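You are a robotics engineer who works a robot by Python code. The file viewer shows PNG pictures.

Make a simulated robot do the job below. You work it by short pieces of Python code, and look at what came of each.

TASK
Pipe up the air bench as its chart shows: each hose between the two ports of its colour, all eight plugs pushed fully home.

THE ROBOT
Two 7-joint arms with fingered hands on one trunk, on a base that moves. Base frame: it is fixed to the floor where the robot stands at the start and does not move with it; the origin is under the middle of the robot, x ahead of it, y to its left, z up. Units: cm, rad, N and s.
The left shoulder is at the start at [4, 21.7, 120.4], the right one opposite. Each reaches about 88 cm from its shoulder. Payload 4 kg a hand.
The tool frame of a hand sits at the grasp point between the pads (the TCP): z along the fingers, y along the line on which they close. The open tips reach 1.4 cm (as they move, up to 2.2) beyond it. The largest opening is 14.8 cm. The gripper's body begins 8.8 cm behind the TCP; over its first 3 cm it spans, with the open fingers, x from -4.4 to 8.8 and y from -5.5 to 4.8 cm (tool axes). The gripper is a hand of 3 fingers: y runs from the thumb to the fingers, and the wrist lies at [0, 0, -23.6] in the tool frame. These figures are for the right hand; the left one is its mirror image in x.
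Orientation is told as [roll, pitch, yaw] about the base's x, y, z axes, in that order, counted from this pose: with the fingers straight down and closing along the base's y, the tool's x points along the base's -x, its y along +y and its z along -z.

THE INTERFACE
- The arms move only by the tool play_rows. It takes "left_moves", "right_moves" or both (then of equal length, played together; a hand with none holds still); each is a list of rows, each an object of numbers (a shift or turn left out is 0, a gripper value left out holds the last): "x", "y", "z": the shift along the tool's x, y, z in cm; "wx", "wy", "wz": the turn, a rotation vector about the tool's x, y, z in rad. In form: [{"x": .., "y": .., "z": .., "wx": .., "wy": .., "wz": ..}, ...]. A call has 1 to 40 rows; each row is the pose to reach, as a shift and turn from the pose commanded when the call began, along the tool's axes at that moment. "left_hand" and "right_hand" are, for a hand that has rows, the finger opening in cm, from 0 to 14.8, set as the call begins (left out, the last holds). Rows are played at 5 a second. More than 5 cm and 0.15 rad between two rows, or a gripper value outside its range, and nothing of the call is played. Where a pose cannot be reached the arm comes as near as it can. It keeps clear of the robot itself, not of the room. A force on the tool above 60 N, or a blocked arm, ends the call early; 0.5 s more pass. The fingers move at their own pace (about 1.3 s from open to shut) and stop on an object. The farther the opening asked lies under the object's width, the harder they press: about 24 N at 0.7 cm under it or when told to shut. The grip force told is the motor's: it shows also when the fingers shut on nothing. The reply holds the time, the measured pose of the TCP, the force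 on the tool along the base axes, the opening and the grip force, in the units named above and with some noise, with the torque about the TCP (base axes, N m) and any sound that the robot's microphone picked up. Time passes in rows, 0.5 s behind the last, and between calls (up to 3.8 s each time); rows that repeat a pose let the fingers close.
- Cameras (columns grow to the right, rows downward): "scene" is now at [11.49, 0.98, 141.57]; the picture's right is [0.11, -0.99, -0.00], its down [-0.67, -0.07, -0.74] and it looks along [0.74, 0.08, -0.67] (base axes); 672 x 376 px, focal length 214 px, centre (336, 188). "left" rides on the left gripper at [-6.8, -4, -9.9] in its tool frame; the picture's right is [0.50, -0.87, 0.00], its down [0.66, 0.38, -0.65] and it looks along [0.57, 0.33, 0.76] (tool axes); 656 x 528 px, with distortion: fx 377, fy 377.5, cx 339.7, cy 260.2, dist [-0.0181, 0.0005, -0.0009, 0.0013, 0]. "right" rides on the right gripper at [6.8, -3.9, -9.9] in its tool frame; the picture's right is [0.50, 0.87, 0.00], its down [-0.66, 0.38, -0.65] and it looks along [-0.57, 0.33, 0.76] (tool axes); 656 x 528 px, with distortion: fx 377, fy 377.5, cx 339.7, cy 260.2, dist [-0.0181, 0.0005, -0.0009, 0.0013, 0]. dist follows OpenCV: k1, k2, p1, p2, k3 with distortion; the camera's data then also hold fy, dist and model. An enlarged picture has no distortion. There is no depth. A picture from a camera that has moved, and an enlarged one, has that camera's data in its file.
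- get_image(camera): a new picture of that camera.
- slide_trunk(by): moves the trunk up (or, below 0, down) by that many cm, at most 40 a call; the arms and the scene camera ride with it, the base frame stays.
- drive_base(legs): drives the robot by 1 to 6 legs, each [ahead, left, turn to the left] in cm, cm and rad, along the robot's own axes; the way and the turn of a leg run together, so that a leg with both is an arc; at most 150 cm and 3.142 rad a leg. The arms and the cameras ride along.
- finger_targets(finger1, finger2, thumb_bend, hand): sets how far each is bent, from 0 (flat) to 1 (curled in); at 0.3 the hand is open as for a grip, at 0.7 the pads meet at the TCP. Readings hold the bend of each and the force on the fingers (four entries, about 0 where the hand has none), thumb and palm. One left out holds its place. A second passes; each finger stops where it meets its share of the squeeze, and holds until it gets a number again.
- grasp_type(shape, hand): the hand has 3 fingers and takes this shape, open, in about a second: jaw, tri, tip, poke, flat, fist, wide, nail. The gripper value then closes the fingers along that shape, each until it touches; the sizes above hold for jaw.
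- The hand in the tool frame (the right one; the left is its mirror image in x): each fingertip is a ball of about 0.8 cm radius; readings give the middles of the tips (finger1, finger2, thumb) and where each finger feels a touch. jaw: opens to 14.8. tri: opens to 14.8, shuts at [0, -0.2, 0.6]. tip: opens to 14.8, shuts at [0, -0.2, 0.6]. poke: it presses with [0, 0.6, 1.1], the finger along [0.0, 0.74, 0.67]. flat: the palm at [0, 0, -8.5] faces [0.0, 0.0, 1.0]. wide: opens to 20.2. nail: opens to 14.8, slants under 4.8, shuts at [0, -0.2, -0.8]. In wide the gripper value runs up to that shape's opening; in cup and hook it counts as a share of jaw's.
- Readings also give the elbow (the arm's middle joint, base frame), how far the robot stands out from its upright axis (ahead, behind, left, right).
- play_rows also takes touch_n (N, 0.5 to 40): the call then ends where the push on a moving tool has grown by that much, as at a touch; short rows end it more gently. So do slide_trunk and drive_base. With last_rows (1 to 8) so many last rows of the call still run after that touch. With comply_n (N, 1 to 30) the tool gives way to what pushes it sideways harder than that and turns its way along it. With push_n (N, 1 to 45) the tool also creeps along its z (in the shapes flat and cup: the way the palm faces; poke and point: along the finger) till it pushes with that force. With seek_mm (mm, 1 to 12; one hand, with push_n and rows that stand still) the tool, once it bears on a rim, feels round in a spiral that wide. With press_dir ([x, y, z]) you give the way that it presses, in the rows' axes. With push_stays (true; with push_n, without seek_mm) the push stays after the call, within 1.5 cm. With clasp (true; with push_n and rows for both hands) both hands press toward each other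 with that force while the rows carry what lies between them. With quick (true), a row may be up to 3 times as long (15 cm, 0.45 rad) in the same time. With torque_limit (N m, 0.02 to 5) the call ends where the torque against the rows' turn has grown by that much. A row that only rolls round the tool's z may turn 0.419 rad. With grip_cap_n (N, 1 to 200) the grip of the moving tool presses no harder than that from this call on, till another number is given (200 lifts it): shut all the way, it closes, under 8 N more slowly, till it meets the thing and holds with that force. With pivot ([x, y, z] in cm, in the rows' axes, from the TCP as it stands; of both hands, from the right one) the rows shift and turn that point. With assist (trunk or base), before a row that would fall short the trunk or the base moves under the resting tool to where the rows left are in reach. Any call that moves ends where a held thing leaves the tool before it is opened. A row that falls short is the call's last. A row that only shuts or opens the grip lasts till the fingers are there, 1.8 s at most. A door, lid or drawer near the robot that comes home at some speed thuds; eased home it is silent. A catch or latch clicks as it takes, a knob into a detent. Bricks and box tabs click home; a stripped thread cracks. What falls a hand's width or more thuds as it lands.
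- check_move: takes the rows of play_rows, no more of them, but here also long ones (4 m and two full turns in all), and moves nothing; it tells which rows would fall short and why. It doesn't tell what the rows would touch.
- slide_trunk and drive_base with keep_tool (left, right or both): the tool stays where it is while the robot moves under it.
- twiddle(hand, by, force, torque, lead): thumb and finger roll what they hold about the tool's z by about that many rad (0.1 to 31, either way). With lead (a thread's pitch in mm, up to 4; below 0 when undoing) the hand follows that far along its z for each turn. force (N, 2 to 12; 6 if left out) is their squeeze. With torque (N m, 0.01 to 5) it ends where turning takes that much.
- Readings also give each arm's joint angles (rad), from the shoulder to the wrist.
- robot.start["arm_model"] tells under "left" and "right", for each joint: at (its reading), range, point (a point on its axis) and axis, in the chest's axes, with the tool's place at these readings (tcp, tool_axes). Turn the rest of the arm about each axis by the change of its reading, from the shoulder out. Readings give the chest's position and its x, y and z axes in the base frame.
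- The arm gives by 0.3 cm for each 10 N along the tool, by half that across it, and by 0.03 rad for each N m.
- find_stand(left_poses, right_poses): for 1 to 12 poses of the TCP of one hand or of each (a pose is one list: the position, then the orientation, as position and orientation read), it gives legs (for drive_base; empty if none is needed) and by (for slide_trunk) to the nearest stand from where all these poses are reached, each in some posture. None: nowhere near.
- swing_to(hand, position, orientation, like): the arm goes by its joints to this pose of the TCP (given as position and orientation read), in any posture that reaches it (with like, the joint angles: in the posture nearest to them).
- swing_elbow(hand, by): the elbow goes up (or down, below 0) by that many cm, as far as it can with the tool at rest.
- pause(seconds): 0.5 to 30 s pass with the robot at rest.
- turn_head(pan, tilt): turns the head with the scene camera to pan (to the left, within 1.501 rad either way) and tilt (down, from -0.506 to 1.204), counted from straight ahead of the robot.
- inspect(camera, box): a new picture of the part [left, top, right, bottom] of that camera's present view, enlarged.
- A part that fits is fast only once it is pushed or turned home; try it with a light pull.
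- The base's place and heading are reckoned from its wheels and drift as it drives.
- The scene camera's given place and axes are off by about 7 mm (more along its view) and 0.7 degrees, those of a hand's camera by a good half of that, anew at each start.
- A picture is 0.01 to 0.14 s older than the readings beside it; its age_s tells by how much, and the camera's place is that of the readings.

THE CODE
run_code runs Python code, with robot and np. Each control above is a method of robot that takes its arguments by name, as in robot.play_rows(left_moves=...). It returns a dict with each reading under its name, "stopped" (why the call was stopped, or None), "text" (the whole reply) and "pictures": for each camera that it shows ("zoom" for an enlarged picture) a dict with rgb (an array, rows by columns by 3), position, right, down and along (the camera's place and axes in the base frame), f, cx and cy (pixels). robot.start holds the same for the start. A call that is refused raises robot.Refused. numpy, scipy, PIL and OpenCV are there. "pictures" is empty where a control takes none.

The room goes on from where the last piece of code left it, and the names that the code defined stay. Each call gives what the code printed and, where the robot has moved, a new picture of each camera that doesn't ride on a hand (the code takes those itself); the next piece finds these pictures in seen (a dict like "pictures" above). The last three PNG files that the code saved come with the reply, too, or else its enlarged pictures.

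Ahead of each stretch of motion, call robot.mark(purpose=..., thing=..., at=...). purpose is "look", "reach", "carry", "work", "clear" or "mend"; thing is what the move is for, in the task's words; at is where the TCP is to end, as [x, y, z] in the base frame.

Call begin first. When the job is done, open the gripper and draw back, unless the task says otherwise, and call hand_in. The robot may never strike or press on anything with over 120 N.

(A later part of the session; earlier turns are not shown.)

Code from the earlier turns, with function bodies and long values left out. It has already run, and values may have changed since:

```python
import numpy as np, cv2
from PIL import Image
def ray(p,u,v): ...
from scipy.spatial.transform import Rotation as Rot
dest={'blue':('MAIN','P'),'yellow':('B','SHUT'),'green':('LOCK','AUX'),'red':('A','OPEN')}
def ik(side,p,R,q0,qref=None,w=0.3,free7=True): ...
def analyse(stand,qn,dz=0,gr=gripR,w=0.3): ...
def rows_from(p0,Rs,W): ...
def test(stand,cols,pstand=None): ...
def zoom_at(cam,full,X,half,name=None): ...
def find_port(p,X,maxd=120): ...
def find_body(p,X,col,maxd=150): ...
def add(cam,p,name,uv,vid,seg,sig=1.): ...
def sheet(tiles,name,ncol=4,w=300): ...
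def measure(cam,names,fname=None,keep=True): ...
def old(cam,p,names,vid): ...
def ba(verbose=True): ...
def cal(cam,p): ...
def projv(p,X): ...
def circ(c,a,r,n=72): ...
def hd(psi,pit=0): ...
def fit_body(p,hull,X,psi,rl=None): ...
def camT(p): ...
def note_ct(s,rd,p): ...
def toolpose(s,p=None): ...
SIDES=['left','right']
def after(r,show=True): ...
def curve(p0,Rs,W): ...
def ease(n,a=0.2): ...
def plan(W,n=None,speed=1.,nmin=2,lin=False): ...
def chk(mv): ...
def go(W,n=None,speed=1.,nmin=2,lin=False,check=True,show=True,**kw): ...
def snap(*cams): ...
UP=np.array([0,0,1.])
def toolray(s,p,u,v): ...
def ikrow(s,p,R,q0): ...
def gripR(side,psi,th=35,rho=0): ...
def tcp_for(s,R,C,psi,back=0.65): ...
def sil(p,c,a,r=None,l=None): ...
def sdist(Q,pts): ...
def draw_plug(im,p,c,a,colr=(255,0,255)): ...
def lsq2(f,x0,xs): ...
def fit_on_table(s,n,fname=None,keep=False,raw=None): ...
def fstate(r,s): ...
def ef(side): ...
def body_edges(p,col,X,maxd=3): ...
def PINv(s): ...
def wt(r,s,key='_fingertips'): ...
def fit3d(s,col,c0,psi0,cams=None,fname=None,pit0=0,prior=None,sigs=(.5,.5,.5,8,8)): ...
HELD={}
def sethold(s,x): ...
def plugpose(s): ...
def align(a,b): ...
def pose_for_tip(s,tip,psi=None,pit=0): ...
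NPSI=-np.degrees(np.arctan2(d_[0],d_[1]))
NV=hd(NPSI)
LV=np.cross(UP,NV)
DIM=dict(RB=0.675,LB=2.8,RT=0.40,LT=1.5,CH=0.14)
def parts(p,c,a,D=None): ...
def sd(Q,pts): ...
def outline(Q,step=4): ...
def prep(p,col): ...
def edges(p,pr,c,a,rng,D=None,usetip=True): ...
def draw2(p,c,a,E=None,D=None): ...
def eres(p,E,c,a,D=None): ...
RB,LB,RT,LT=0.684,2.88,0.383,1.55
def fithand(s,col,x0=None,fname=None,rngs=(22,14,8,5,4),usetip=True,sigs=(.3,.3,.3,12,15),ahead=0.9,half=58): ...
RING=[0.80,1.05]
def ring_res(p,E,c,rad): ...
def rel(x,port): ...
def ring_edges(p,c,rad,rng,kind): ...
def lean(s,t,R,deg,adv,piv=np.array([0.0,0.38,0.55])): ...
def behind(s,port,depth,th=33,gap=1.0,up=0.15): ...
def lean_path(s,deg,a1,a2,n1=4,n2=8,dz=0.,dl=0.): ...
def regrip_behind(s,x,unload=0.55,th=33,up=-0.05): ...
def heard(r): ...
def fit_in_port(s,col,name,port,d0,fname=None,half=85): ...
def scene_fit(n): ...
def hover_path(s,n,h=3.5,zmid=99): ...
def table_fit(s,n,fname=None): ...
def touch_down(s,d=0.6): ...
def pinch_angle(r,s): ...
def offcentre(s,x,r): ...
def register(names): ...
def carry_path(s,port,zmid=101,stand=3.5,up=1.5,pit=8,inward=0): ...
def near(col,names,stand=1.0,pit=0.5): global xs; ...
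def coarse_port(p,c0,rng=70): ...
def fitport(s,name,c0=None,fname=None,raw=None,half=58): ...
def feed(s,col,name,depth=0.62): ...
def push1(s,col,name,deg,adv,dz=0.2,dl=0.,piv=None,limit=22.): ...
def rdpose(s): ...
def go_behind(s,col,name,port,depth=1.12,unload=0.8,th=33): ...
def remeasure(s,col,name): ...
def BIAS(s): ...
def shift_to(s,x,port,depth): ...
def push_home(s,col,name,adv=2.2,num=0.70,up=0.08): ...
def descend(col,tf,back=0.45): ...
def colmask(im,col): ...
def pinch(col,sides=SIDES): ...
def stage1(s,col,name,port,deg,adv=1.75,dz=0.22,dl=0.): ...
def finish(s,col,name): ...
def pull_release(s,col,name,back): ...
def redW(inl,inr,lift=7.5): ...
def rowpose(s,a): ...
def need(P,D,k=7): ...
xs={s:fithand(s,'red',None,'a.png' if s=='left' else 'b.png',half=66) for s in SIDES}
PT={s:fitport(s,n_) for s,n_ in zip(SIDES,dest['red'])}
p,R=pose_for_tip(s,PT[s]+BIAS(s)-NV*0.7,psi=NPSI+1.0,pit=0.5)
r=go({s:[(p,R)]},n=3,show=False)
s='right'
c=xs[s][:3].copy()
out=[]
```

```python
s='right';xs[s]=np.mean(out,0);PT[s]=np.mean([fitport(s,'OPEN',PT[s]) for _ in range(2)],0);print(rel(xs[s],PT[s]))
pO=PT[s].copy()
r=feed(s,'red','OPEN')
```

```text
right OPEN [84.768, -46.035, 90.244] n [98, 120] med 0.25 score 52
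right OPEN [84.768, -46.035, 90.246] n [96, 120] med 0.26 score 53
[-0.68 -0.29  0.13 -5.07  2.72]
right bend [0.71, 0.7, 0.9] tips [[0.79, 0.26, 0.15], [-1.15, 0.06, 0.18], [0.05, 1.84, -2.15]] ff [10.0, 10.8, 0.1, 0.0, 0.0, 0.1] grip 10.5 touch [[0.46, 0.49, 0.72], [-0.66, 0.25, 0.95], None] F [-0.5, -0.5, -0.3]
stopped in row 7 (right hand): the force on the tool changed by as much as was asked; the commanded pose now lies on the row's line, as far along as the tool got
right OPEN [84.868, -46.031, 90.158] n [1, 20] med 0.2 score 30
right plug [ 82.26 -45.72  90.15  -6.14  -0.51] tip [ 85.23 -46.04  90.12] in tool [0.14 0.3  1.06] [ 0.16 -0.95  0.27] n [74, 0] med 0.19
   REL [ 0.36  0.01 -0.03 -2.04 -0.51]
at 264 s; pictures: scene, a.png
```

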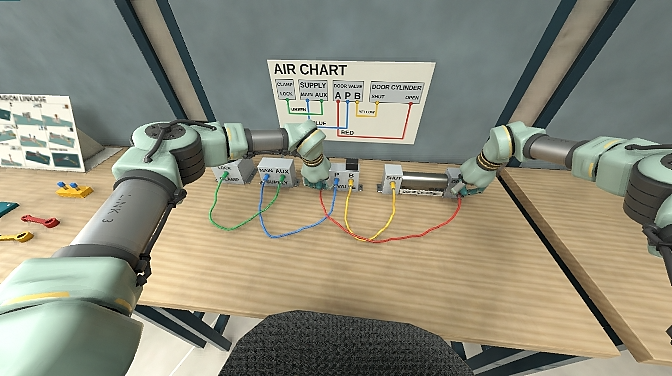

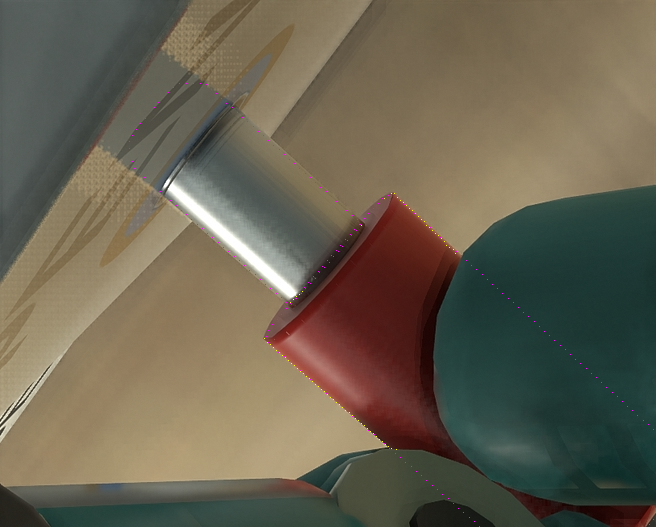

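```python
s='right'; pO=np.array([84.775,-46.07,90.25]); PT[s]=pO.copy()
r=stage1(s,'red','OPEN',pO,12,adv=1.8,dz=0.26,dl=-0.1)
```

```text
right bend [0.71, 0.69, 0.89] tips [[0.69, 0.7, 0.22], [-1.15, 0.51, 0.25], [0.05, 1.84, -2.15]] ff [12.8, 12.2, 0.0, 0.0, 0.1, 0.1] grip 12.8 touch [[0.33, 0.86, 0.64], [-0.72, 0.66, 0.95], None] F [-11.8, -0.3, 3.1]
None []
right OPEN [84.926, -46.297, 90.313] n [1, 44] med 0.19 score 35
right plug [ 82.98 -46.06  90.22  -6.54   2.65] tip [ 85.95 -46.4   90.36] in tool [-0.02  1.05  1.05] [ 0.16 -0.9   0.42] n [73, 0] med 0.14
   REL [ 1.03 -0.03  0.05 -2.43  2.65]
unloaded [-1.4, -0.9, -0.2]
cam-read [-0.06  0.08 -0.02]
right bend [0.64, 0.64, 0.9] tips [[1.54, 0.89, 0.57], [-1.67, 0.94, 0.56], [0.02, 1.87, -1.68]] ff [0.0, 0.1, 0.1, 0.1, 0.0, 0.0] grip 0.1 touch None F [-0.4, 0.1, 0.1]
target [ 80.52 -45.76  91.02] cam [ 80.7  -45.8   90.91] read [ 80.6  -45.78  90.87]
right OPEN [84.92, -46.217, 90.276] n [93, 86] med 0.38 score 55
depth,yaw,pitch,dl,dz [ 0.99 -2.51  1.76 -0.04  0.09] 200 0.1
at 270 s; pictures: scene, a.png
```

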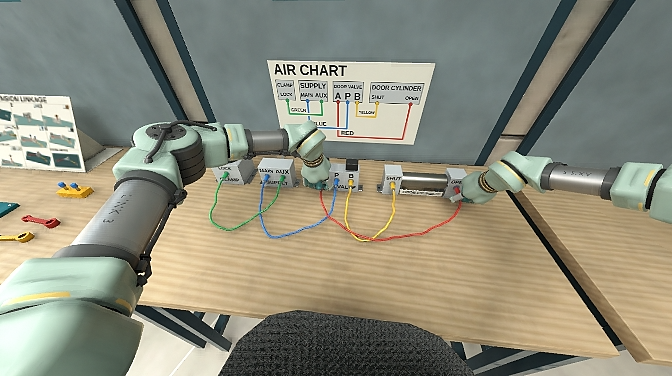

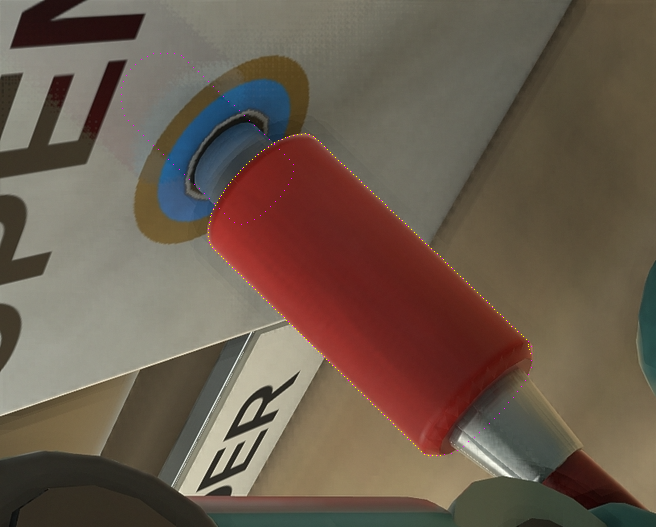

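```python
r=finish('right','red','OPEN')
```

```text
corr -0.04 0.21 gap 0.87
right bend [0.68, 0.68, 0.9] tips [[0.91, 0.53, 0.71], [-0.95, 0.52, 0.67], [0.01, 1.94, -2.41]] ff [0.0, 0.1, 0.1, 0.0, 0.0, 0.1] grip 0.1 touch None F [-1.4, 0.9, -0.3]
right bend [0.66, 0.67, 0.89] tips [[1.01, 1.21, 0.76], [-0.83, 1.23, 0.69], [0.05, 2.03, -2.14]] ff [7.1, 9.8, 0.0, 0.0, 0.1, 0.0] grip 8.6 touch [[0.55, 0.79, 0.79], [-0.55, 0.83, 0.72], None] F [-15.1, 1.6, 2.6]
None ['heard: snap'] [ 1.61 -0.12  0.24] [[81.57, -46.86, 89.86], [81.64, -45.02, 89.91], [79.39, -45.74, 91.87]] [[81.97, -46.43, 90.06], [81.98, -45.33, 90.1], None]
pull [-0.8, -0.6, 0.9] stopped in row 3 (right hand): the held thing left the tool; the commanded pose is now the measured one [] 275.6
at 277 s; pictures: scene, a.png, c.png
```

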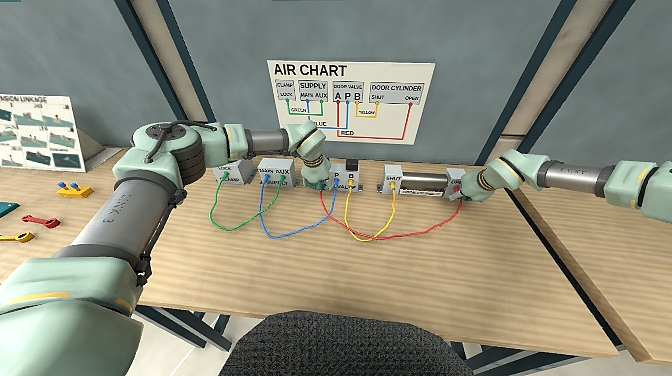

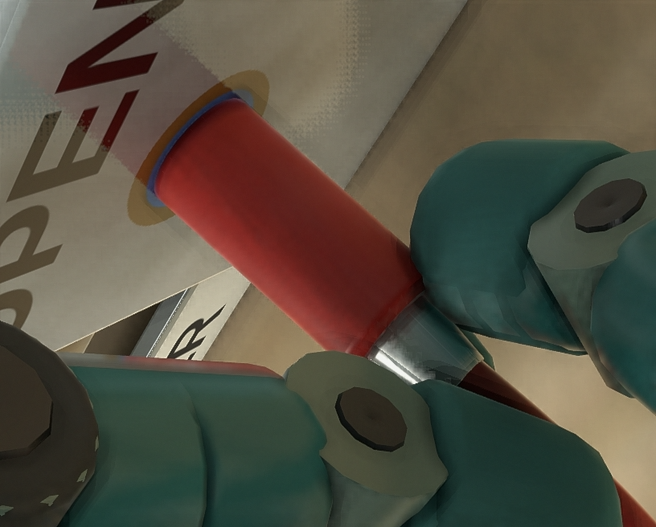

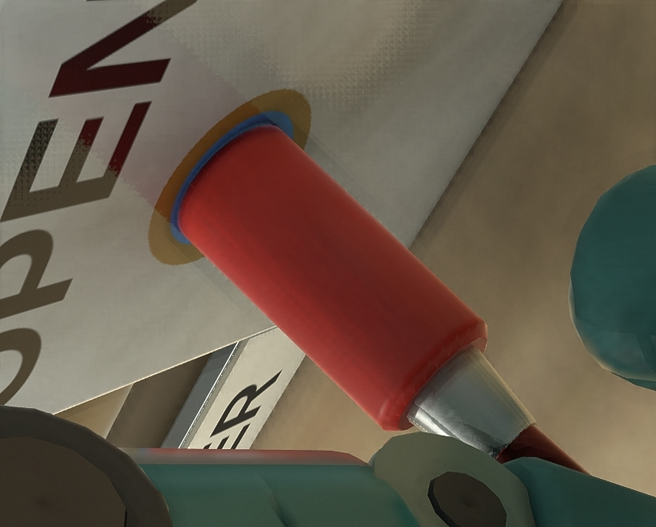

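```python
s='left';fstate(r,s);remeasure(s,'red','A');x1=xs[s].copy()
x=fithand(s,'red',np.r_[x1[:3]+NV*0.05,x1[3]+1.5,x1[4]+2],'a.png',rngs=(14,8,5,4),ahead=1.4,half=68);print(rel(x,PT[s]));fitport(s,'A',PT[s],'c.png')
```

```text
left bend [0.71, 0.7, 0.91] tips [[-1.03, 0.16, 0.23], [1.09, 0.11, 0.17], [0.0, 2.0, -2.09]] ff [10.2, 10.3, 0.0, 0.1, 0.0, 0.0] grip 9.9 touch [[-0.49, 0.25, 0.65], [0.64, 0.37, 0.76], None] F [-0.1, 0.7, 0.1]
left plug [84.27  1.25 90.43 -1.7   0.99] tip [87.26  1.16 90.48] in tool [0.03 0.03 1.  ] [-0.13 -0.94  0.31] n [117, 75] med 0.3
left A [88.23, 0.966, 90.345] n [120, 120] med 1.08 score 59
   REL [-0.98  0.12  0.14  2.4   0.99]
left plug [84.27  1.32 90.53 -1.77  1.04] tip [87.26  1.22 90.58] in tool [-0.04  0.01  0.9 ] [-0.13 -0.94  0.31] n [118, 96] med 0.47
[-0.98  0.19  0.24  2.34  1.04]
left A [88.23, 0.969, 90.349] n [120, 120] med 1.05 score 59
at 277 s; pictures: b.png, a.png, c.png
```

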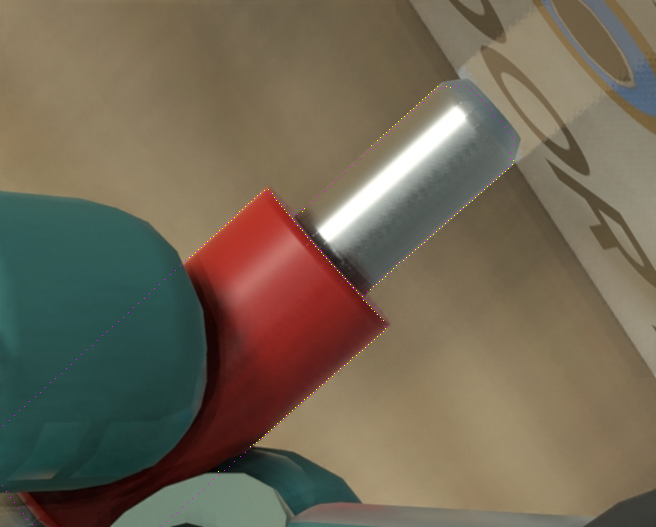

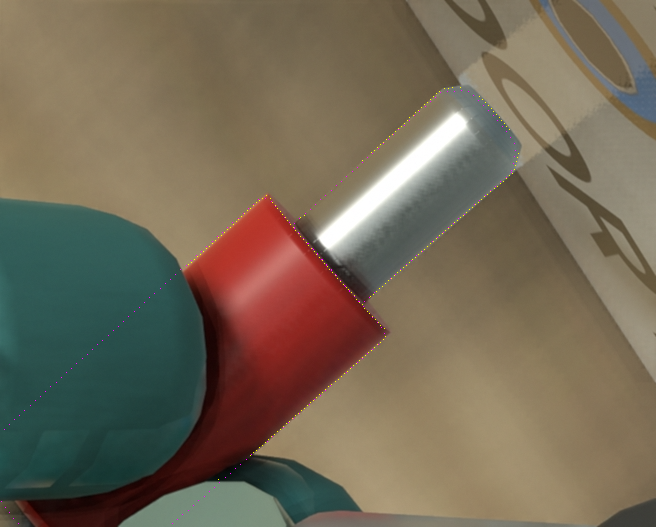

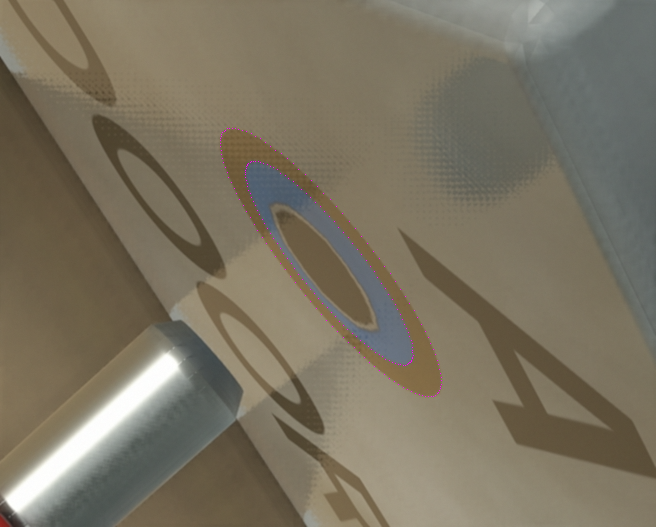

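```python
s='left';xs[s]=x1;pA=PT[s].copy()
r=feed(s,'red','A')
```

```text
left bend [0.71, 0.7, 0.89] tips [[-0.83, 0.33, 0.17], [1.19, 0.2, 0.23], [0.0, 2.0, -2.09]] ff [9.1, 9.8, 0.1, 0.1, 0.0, 0.0] grip 9.3 touch [[-0.33, 0.38, 0.6], [0.7, 0.4, 0.83], None] F [0.2, -0.4, 0.1]
stopped in row 7 (left hand): the force on the tool changed by as much as was asked; the commanded pose now lies on the row's line, as far along as the tool got
left A [88.347, 0.947, 90.319] n [51, 64] med 0.64 score 39
left plug [85.33  1.04 90.29  0.37 -0.94] tip [88.32  1.06 90.24] in tool [0.08 0.16 1.01] [-0.17 -0.93  0.34] n [121, 0] med 0.26
   REL [-0.03  0.11 -0.07  4.47 -0.94]
at 279 s; pictures: scene, a.png
```

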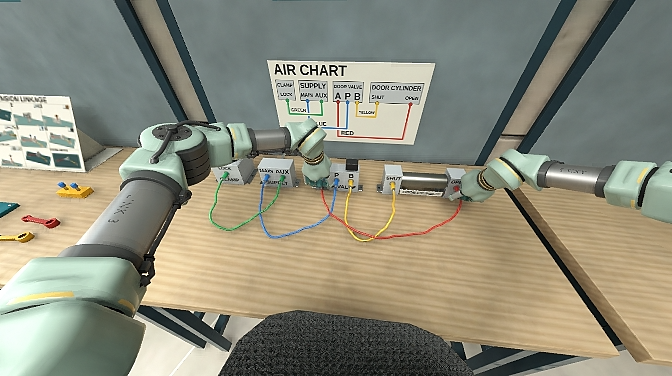

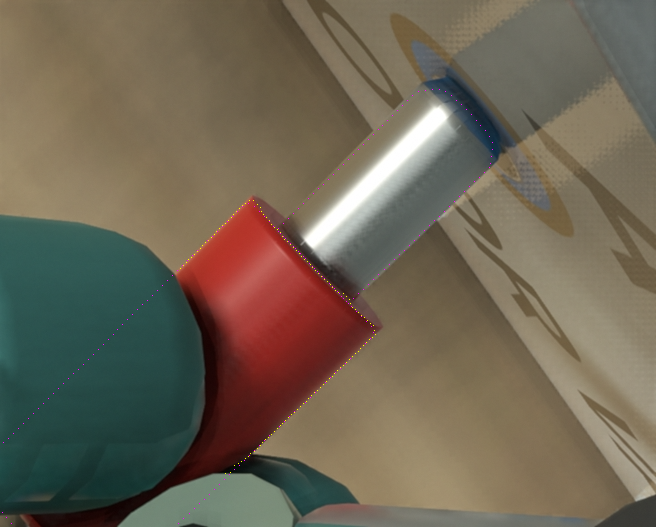

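```python
s='left'
x=fithand(s,'red',xs[s],'b.png',rngs=(10,6,4),ahead=1.4,half=68,usetip=True,sigs=(.08,.08,.08,2,2));print(rel(x,PT[s]))
o,_=camT(robot.get_image(camera=s)['pictures'][s]);rayd=PT[s]-o;rayd-=NV*(rayd@NV);rayd/=np.linalg.norm(rayd);perp=np.cross(NV,rayd);print('ray',rayd@LV,rayd[2],'perp',perp@LV,perp[2])
tip=x[:3]+hd(*x[3:5])*(LB/2+LT);e=PT[s]-tip;print('err perp',e@perp,'err ray',e@rayd,'bias ray',BIAS(s)@rayd)
sh=perp*(e@perp)*1.15+rayd*np.clip((e+BIAS(s))@rayd,-0.08,0.08)*0.7;print(sh@LV,sh[2])
t,R=toolpose(s);robot.mark(purpose='mend',thing='red plug into A',at=(t+sh+NV*0.65).round(1).tolist())
Wp=[(t-NV*0.18+sh*0.6,R),(t-NV*0.15+sh,R)]+[(t+sh+NV*d,R) for d in (0.05,0.25,0.45,0.65)]
r=after(robot.play_rows(left_moves=rows_from(t,R,Wp),touch_n=2.5),False);fstate(r,s);print(r['stopped'])
P2=fitport(s,'A',PT[s]);sethold_prev=HELD[s];xs[s]=fithand(s,'red',np.r_[x[:3]+toolpose(s)[0]-t,x[3:5]],'a.png',rngs=(12,8,5,4),ahead=1.4,half=68,usetip=False,sigs=(.15,.1,.1,2,2));print('   REL',rel(xs[s],PT[s]),rel(xs[s],P2))
```

```text
left plug [85.33  1.05 90.31  0.34 -0.94] tip [88.32  1.06 90.26] in tool [0.08 0.16 1.  ] [-0.17 -0.93  0.34] n [119, 101] med 0.41
[-0.04  0.11 -0.06  4.44 -0.94]
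ray -0.5144017969631713 -0.8575492937907768 perp 0.8575492937907768 -0.5144017969631713
err perp -0.13037017137256243 err ray 0.005920612306448873 bias ray -0.09175202436660486
-0.09976217502077438 0.1251448084403926
left bend [0.71, 0.7, 0.89] tips [[-0.85, 0.42, 0.21], [1.19, 0.2, 0.23], [0.0, 2.0, -2.09]] ff [9.9, 10.2, 0.0, 0.0, 0.0, 0.0] grip 10.2 touch [[-0.26, 0.37, 0.58], [0.78, 0.42, 0.84], None] F [-1.2, -0.2, 0.0]
stopped in row 6 (left hand): the force on the tool changed by as much as was asked; the commanded pose now lies on the row's line, as far along as the tool got
left A [88.197, 1.106, 90.831] n [42, 60] med 0.47 score 43
left plug [85.2   0.94 90.6   1.68 -2.23] tip [88.19  1.03 90.48] in tool [0.09 0.23 0.96] [-0.19 -0.92  0.36] n [98, 0] med 0.23
   REL [-0.16  0.07  0.16  5.79 -2.23] [-0.   -0.08 -0.35  5.79 -2.23]
at 281 s; pictures: scene, b.png, a.png
```

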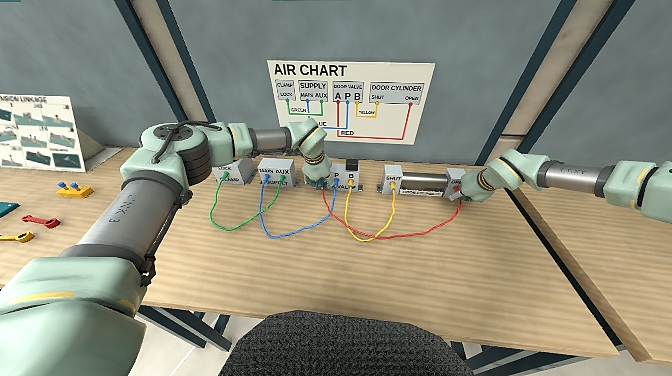

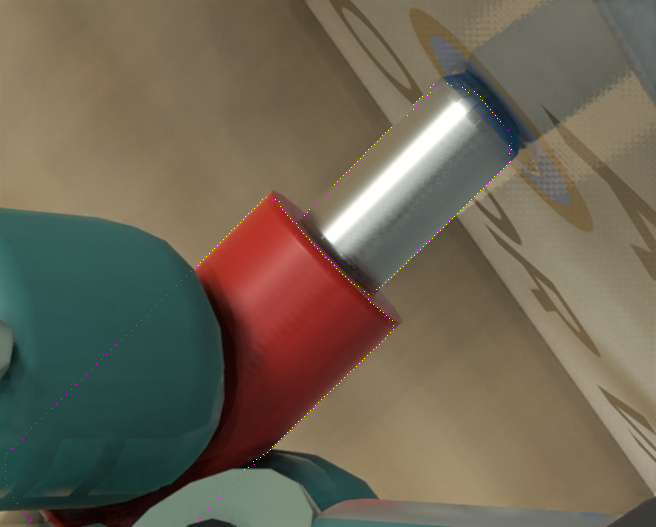

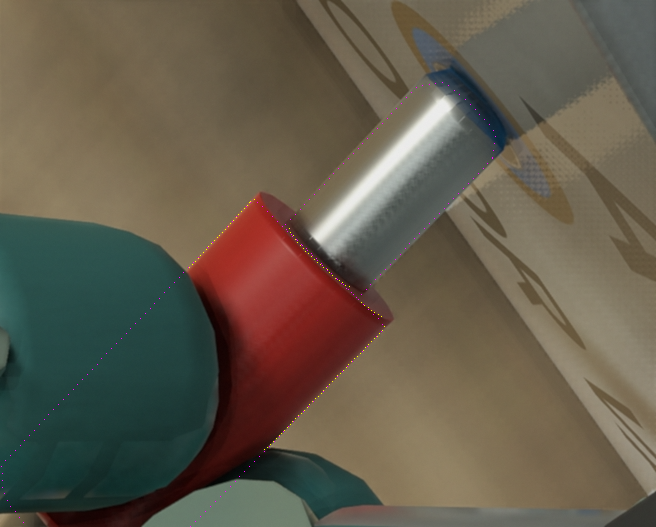

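```python
s='left'; print(RING,LB,LT)
full=cal(s,robot.get_image(camera=s)['pictures'][s])
acc=[]
for k in range(4):
    raw=zoom_at(s,full,PT[s]-NV*0.5,50);acc.append(raw['rgb'].astype(float))
im=np.mean(acc,0);p=cal(s,raw)
Image.fromarray(im.astype('uint8')).resize((1312,1056),Image.BICUBIC).save('a.png')
t,R=toolpose(s);print(t,r['left_position'])
robot.inspect(camera='right',box=[0,0,656,528])
Image.fromarray(robot.get_image(camera='right')['pictures']['right']['rgb']).save('b.png')
```

```text
[0.802, 1.053] 2.88 1.55
[85.13  1.06 91.58] [85.17, 1.04, 91.32]
at 281 s; pictures: a.png, b.png
```

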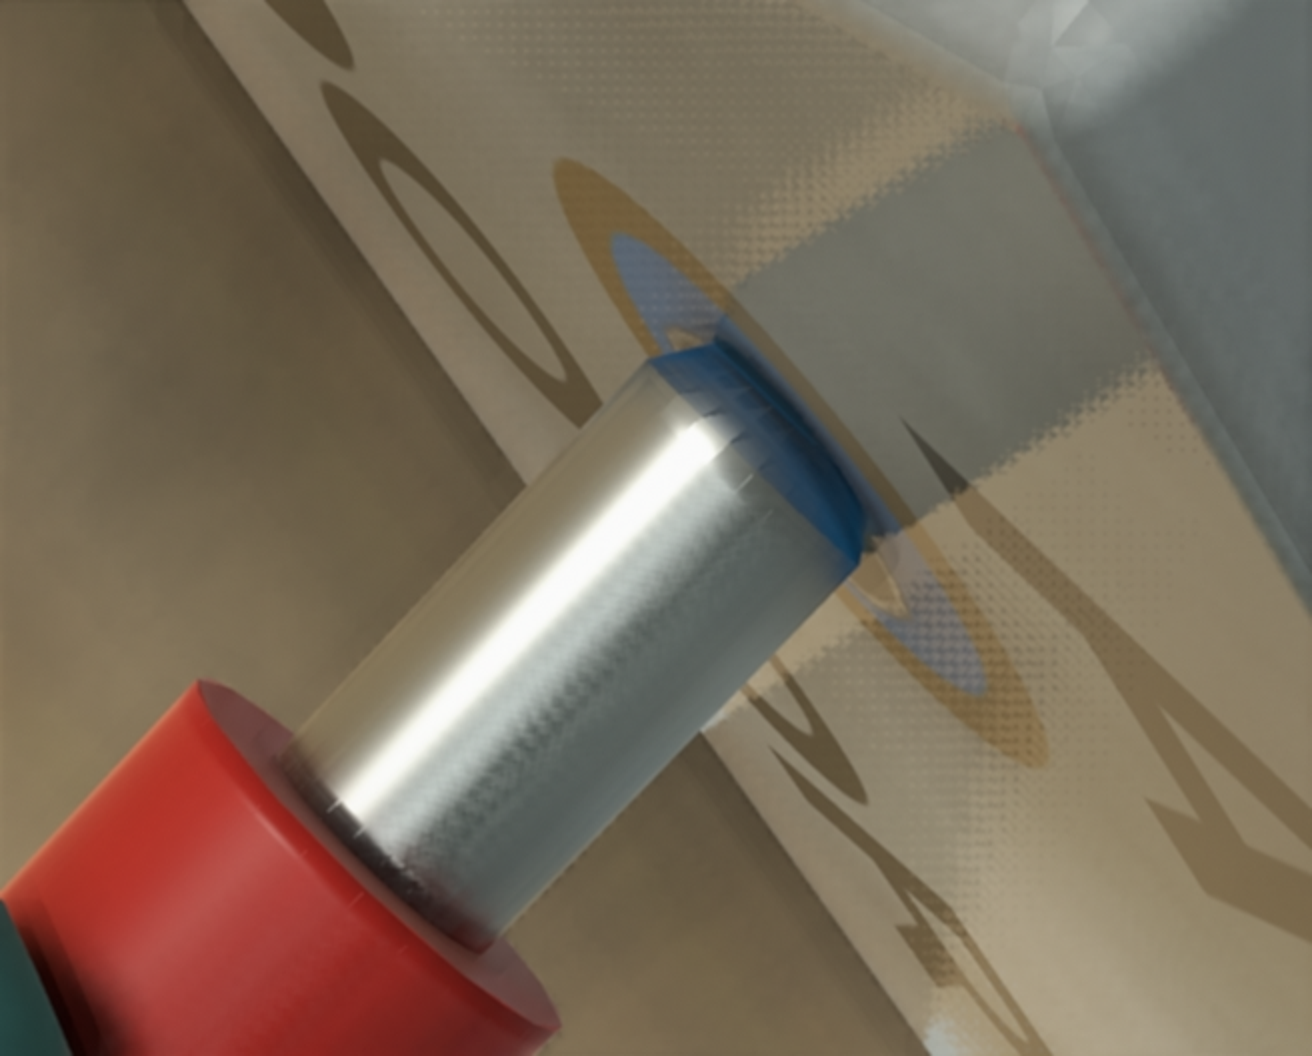

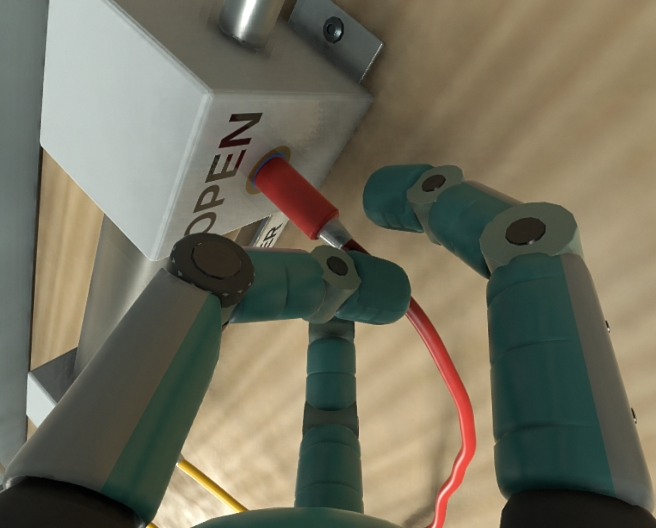

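```python
s='left';t,R=toolpose(s);tip=xs[s][:3]+hd(*xs[s][3:5])*(LB/2+LT)
Q=Rot.from_rotvec(UP*np.radians(-3.0)).as_matrix();sh=LV*-0.19+UP*-0.145
Wp=[(t-NV*0.4,R),(tip+Q@(t-tip)-NV*0.5+sh,Q@R)]
robot.mark(purpose='mend',thing='red plug into A',at=(t+sh+NV*0.5).round(1).tolist())
x_old=xs[s].copy()
r=after(robot.play_rows(left_moves=rows_from(t,R,Wp)),False);fstate(r,s);print(r['stopped'],toolpose(s)[0],r['left_position'])
d=Q@hd(*x_old[3:5]);c=tip-NV*0.35+sh-d*(LB/2+LT)
xs[s]=fithand(s,'red',np.r_[c,x_old[3]-3,x_old[4]+1],'b.png',rngs=(16,10,6,4),ahead=1.4,half=68,sigs=(.2,.15,.15,4,4));P2=fitport(s,'A',pA);print(rel(xs[s],P2),rel(xs[s],pA))
def closeup(s,X,fn,half=50):
    full=cal(s,robot.get_image(camera=s)['pictures'][s]);acc=[]
    for k in range(4):
        raw=zoom_at(s,full,X,half);acc.append(raw['rgb'].astype(float))
    Image.fromarray(np.mean(acc,0).astype('uint8')).resize((1312,1056),Image.BICUBIC).save(fn);return cal(s,raw)
pz=closeup(s,pA-NV*0.4,'a.png')
```

```text
left bend [0.71, 0.7, 0.9] tips [[-0.85, 0.42, 0.21], [1.18, 0.16, 0.14], [0.0, 2.0, -2.09]] ff [9.3, 9.9, 0.0, 0.0, 0.0, 0.0] grip 9.5 touch [[-0.41, 0.4, 0.55], [0.81, 0.39, 0.8], None] F [0.7, 0.6, -0.1]
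None [84.61  1.12 91.42] [84.52, 1.22, 91.51]
left plug [84.75  0.99 90.43 -1.71 -1.43] tip [87.74  0.9  90.36] in tool [0.08 0.17 0.99] [-0.18 -0.92  0.34] n [112, 79] med 0.34
left A [88.279, 0.892, 90.362] n [81, 111] med 1.22 score 44
[-0.54 -0.03 -0.    2.4  -1.43] [-0.49 -0.1   0.01  2.4  -1.43]
at 281 s; pictures: scene, b.png, a.png
```

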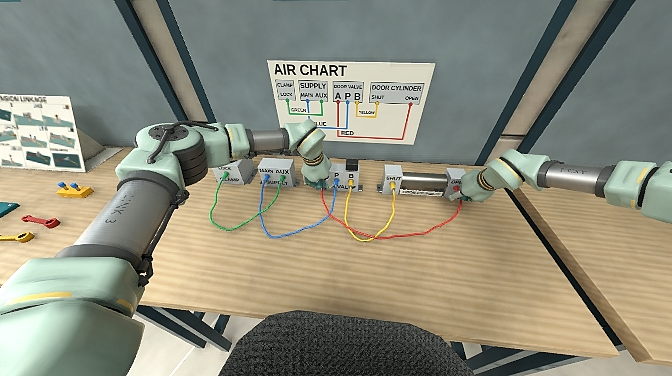

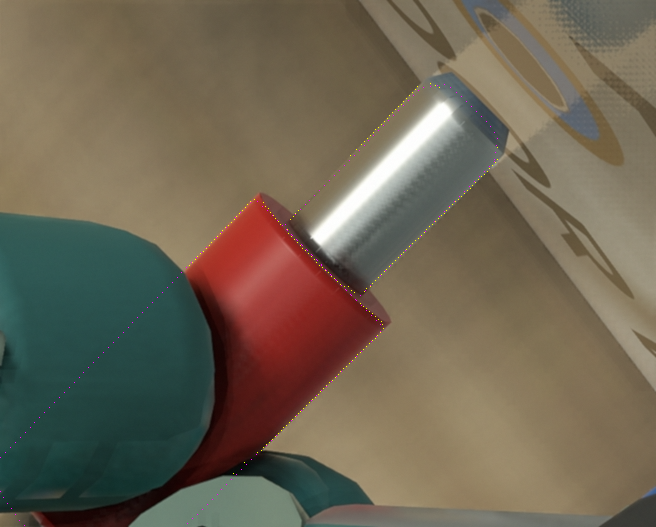

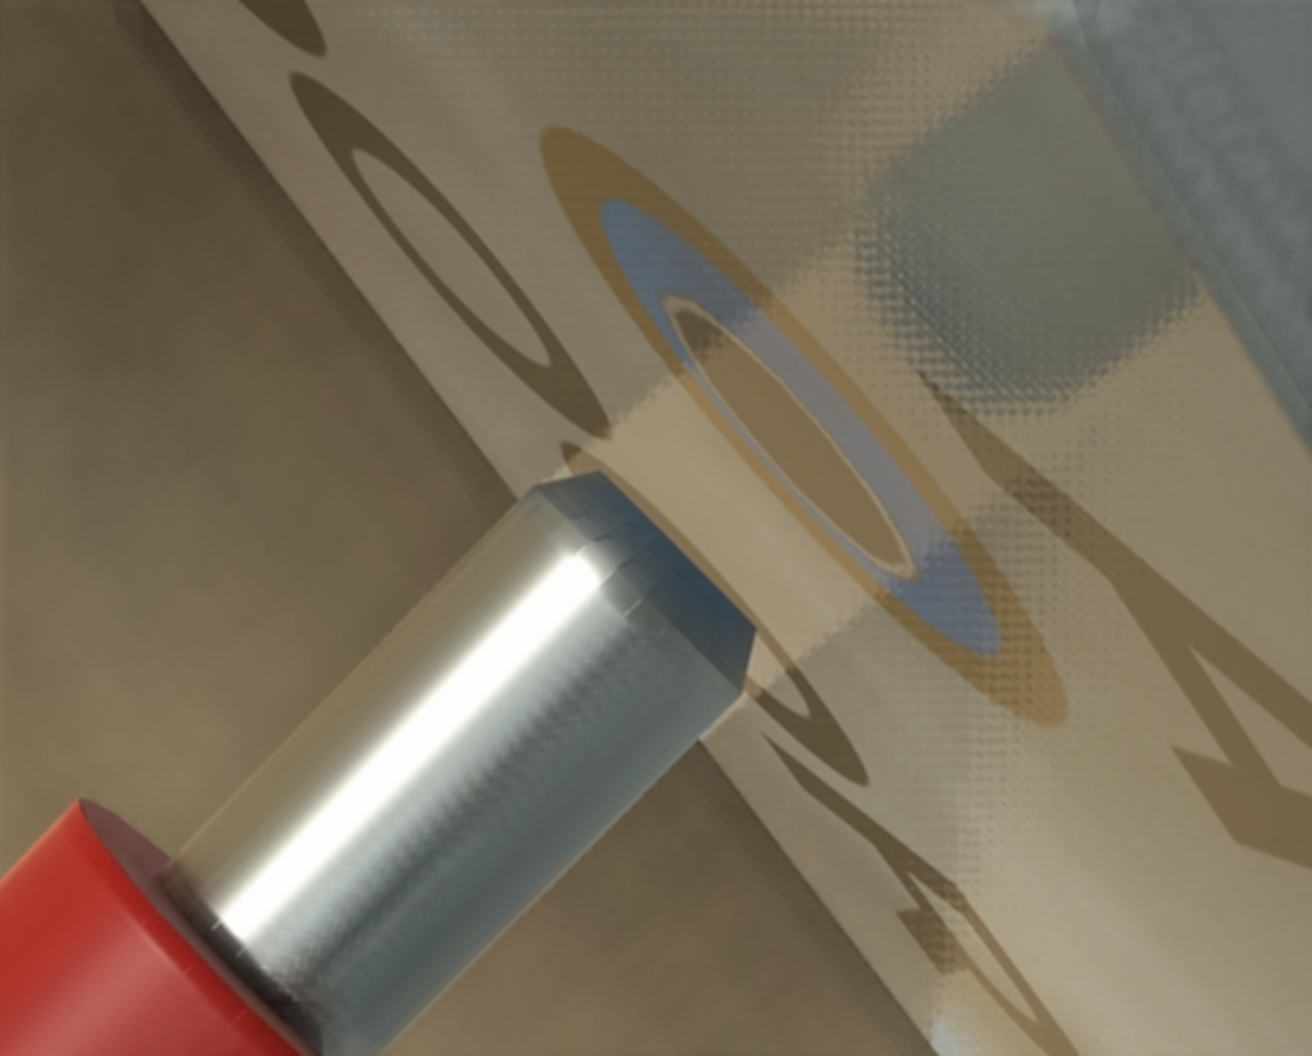

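```python
s='left'
o,d1=ray(pz,805/2-0.25,425/2-0.25);o,d2=ray(pz,678/2-0.25,549/2-0.25);D=np.linalg.norm(P2-o);Pp=o+d1/np.linalg.norm(d1)*D
rayd=Pp-o;rayd-=NV*(rayd@NV);rayd/=np.linalg.norm(rayd);perp=np.cross(NV,rayd)
Tp=o+d2*(((Pp-o)@rayd)/(d2@rayd));print('perp off (left-down +)',(Tp-Pp)@perp,'gap',(Pp-Tp)@NV)
sh=-perp*((Tp-Pp)@perp)+rayd*0.04;gap=(Pp-Tp)@NV;print(sh@LV,sh[2])
t,R=toolpose(s);robot.mark(purpose='work',thing='red plug into A',at=(t+sh+NV*2.0).round(1).tolist())
Wp=[(t+sh+NV*d,R) for d in np.linspace(0.15,gap+0.62,6)]
x_old=xs[s].copy()
r=after(robot.play_rows(left_moves=rows_from(t,R,Wp),touch_n=2.5),False);fstate(r,s);print(r['stopped'],toolpose(s)[0]-t)
xs[s]=fithand(s,'red',np.r_[x_old[:3]+toolpose(s)[0]-t,x_old[3:5]],'b.png',rngs=(16,10,6,4),ahead=1.4,half=68,usetip=False,sigs=(.2,.1,.1,2,2));print('   REL',rel(xs[s],P2))
pz=closeup(s,pA-NV*0.4,'a.png')
```

```text
perp off (left-down +) -0.01569808460199015 gap 0.4611334602555776
-0.0079104492449303 -0.04223570353284792
left bend [0.71, 0.7, 0.91] tips [[-0.85, 0.42, 0.21], [1.21, 0.17, 0.14], [0.0, 2.0, -2.09]] ff [10.0, 9.9, 0.1, 0.0, 0.0, 0.1] grip 9.4 touch [[-0.43, 0.33, 0.57], [0.78, 0.41, 0.8], None] F [-1.3, 0.8, 0.0]
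stopped in row 6 (left hand): the force on the tool changed by as much as was asked; the commanded pose now lies on the row's line, as far along as the tool got [ 0.92 -0.11 -0.21]
left plug [85.61  0.88 90.22 -1.62 -1.78] tip [88.6   0.79 90.13] in tool [0.09 0.22 0.98] [-0.18 -0.92  0.35] n [108, 0] med 0.26
   REL [ 0.33 -0.08 -0.24  2.48 -1.78]
at 283 s; pictures: scene, b.png, a.png
```

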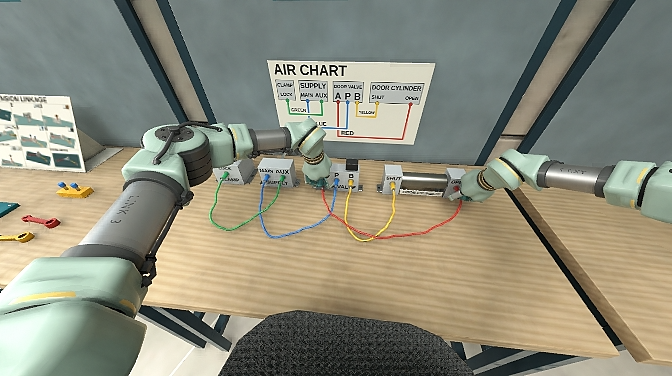

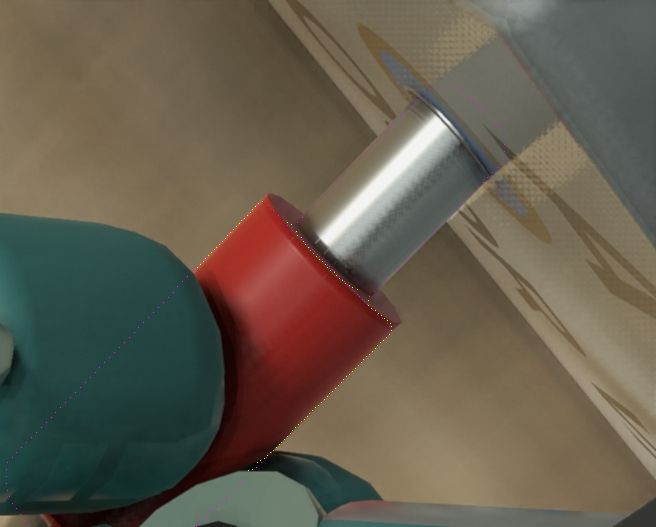

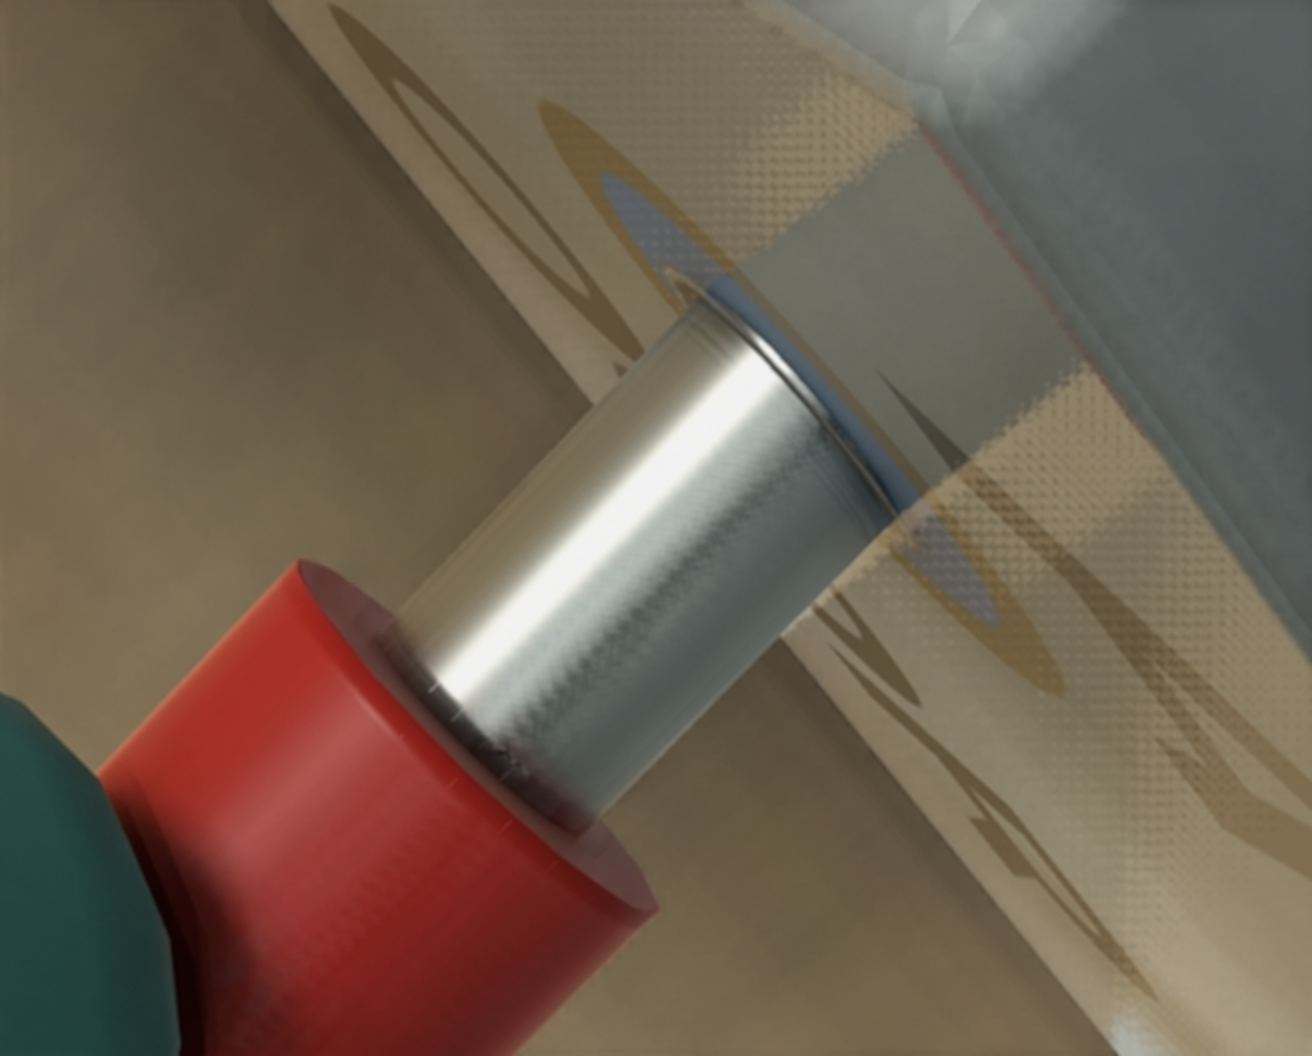

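```python
s='left';pA=np.array([88.27,0.90,90.32]);PT[s]=pA.copy()
r=stage1(s,'red','A',pA,10,adv=1.8,dz=0.2,dl=0.1)
```

```text
left bend [0.7, 0.68, 0.88] tips [[-0.65, 1.05, 0.17], [1.27, 0.37, 0.33], [0.03, 1.91, -1.9]] ff [13.7, 10.9, 0.1, 0.0, 0.0, 0.0] grip 12.2 touch [[-0.1, 1.04, 0.59], [0.92, 0.61, 0.91], None] F [-11.5, 0.6, 1.4]
None []
left A [88.344, 1.004, 90.643] n [29, 41] med 0.43 score 31
left plug [85.92  1.01 90.39 -8.16  0.8 ] tip [88.88  0.59 90.43] in tool [0.14 1.24 0.66] [-0.07 -0.88  0.47] n [42, 0] med 0.52
   REL [ 0.56 -0.37 -0.21 -4.06  0.8 ]
at 286 s; pictures: scene, a.png
```

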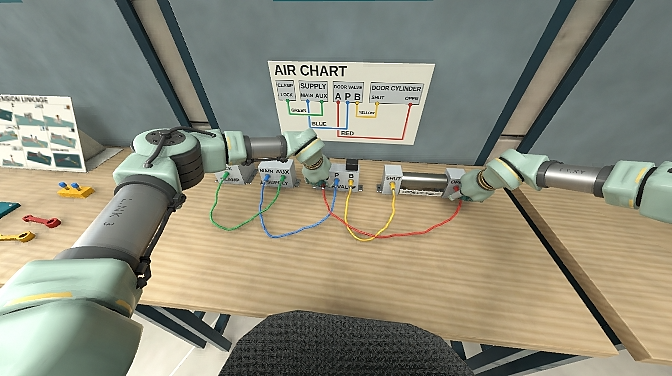

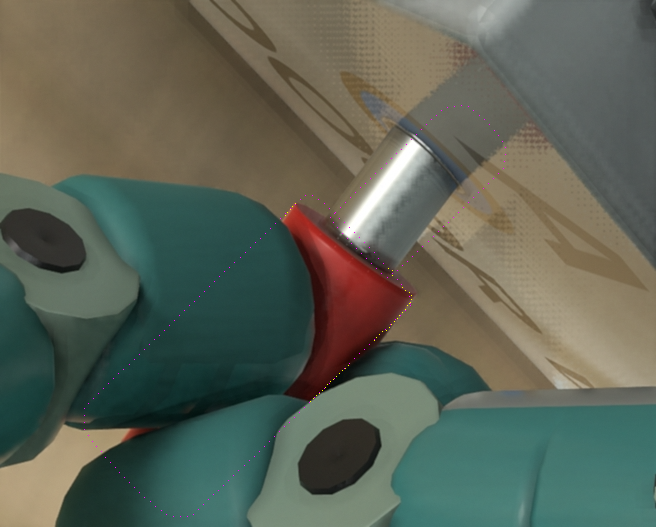

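```python
s='left'; print(DIM)
pz=closeup(s,pA-NV*0.9,'a.png',half=50)
t,R=toolpose(s);print(t,r['left_position'],np.degrees(np.arcsin(R[:,2]@NV)),wt(r,s),wt(r,s,'_touch'))
Image.fromarray(robot.get_image(camera='left')['pictures']['left']['rgb']).save('b.png')
```

```text
{'RB': 0.684, 'LB': 2.88, 'RT': 0.383, 'LT': 1.55, 'CH': 0.135}
[86.7   0.98 91.57] [86.66, 1.03, 91.54] 28.46355820670519 [[86.02, 1.8, 90.92], [86.27, -0.22, 91.1], [84.16, 1.5, 92.32]] [[86.11, 1.21, 90.55], [86.41, 0.11, 90.48], None]
at 286 s; pictures: a.png, b.png
```

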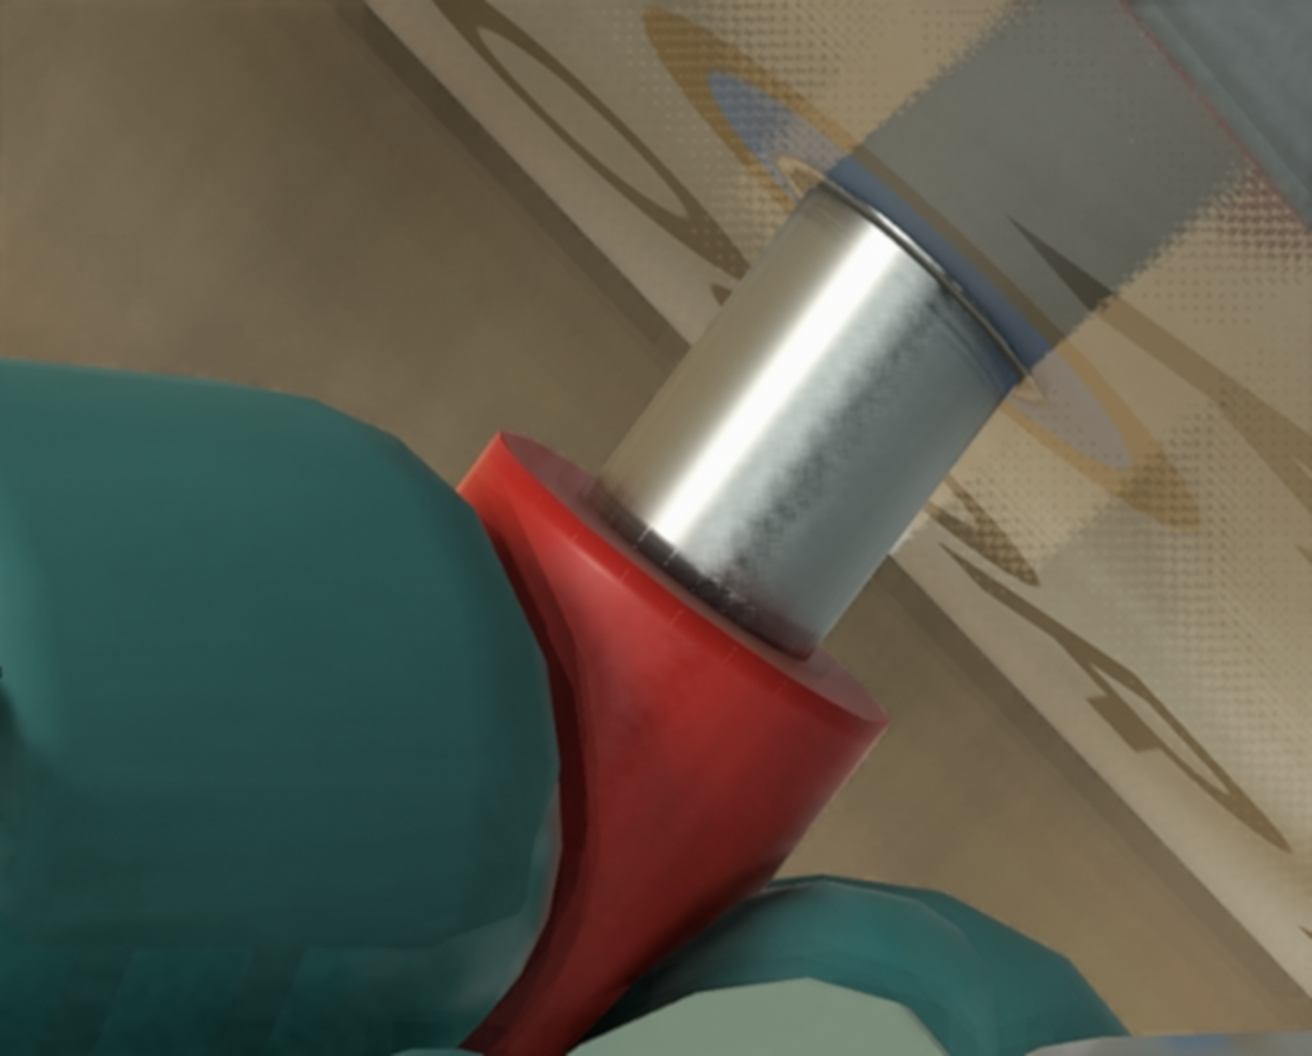

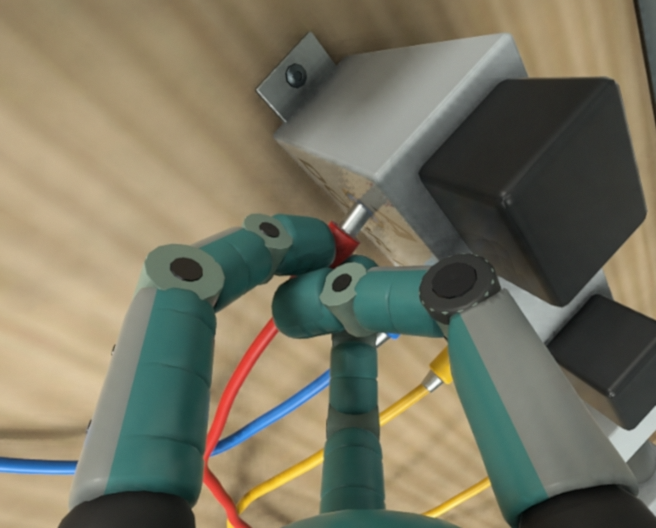

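```python
s='left';full=cal(s,robot.get_image(camera=s)['pictures'][s]);t,R=toolpose(s)
def onplane(u,v,P0,n):
    o,d=ray(full,u,v);return o+d*(((P0-o)@n)/(d@n))
loc=lambda X:np.array([(X-pA)@NV,(X-pA)@LV,X[2]-pA[2]]).round(2)
c1=onplane(378,185,pA,NV);print('block corner',loc(c1))
c2=onplane(420,175,c1,UP);print('coil bottom',loc(c2))
c3=onplane(508,195,c2,LV);print('coil top left',loc(c3))
c4=onplane(565,305,c3,UP);print('coil top right',loc(c4))
for uv in ((458,280),(497,280),(462,255)):
    k=onplane(*uv,t+R@np.array([-1.1,0,0]),R[:,0]);print('knuckle',loc(k),(R.T@(k-t)).round(2))
print('cam',loc(camT(full)[0]) if False else loc(np.array(full['position'])),'tcp',loc(t))
```

```text
block corner [0.   2.88 4.55]
coil bottom [0.91 2.22 4.55]
coil top left [1.1  2.22 7.02]
coil top right [ 1.01 -1.77  7.02]
knuckle [-0.43  0.9   6.36] [-1.1  -3.33 -3.99]
knuckle [0.01 0.84 7.04] [-1.1  -4.05 -4.38]
knuckle [0.12 0.82 5.89] [-1.1  -3.59 -3.32]
cam [-1.74  7.27 11.8 ] tcp [-1.57 -0.03  1.25]
at 286 s; pictures: none, as the robot has not moved
```

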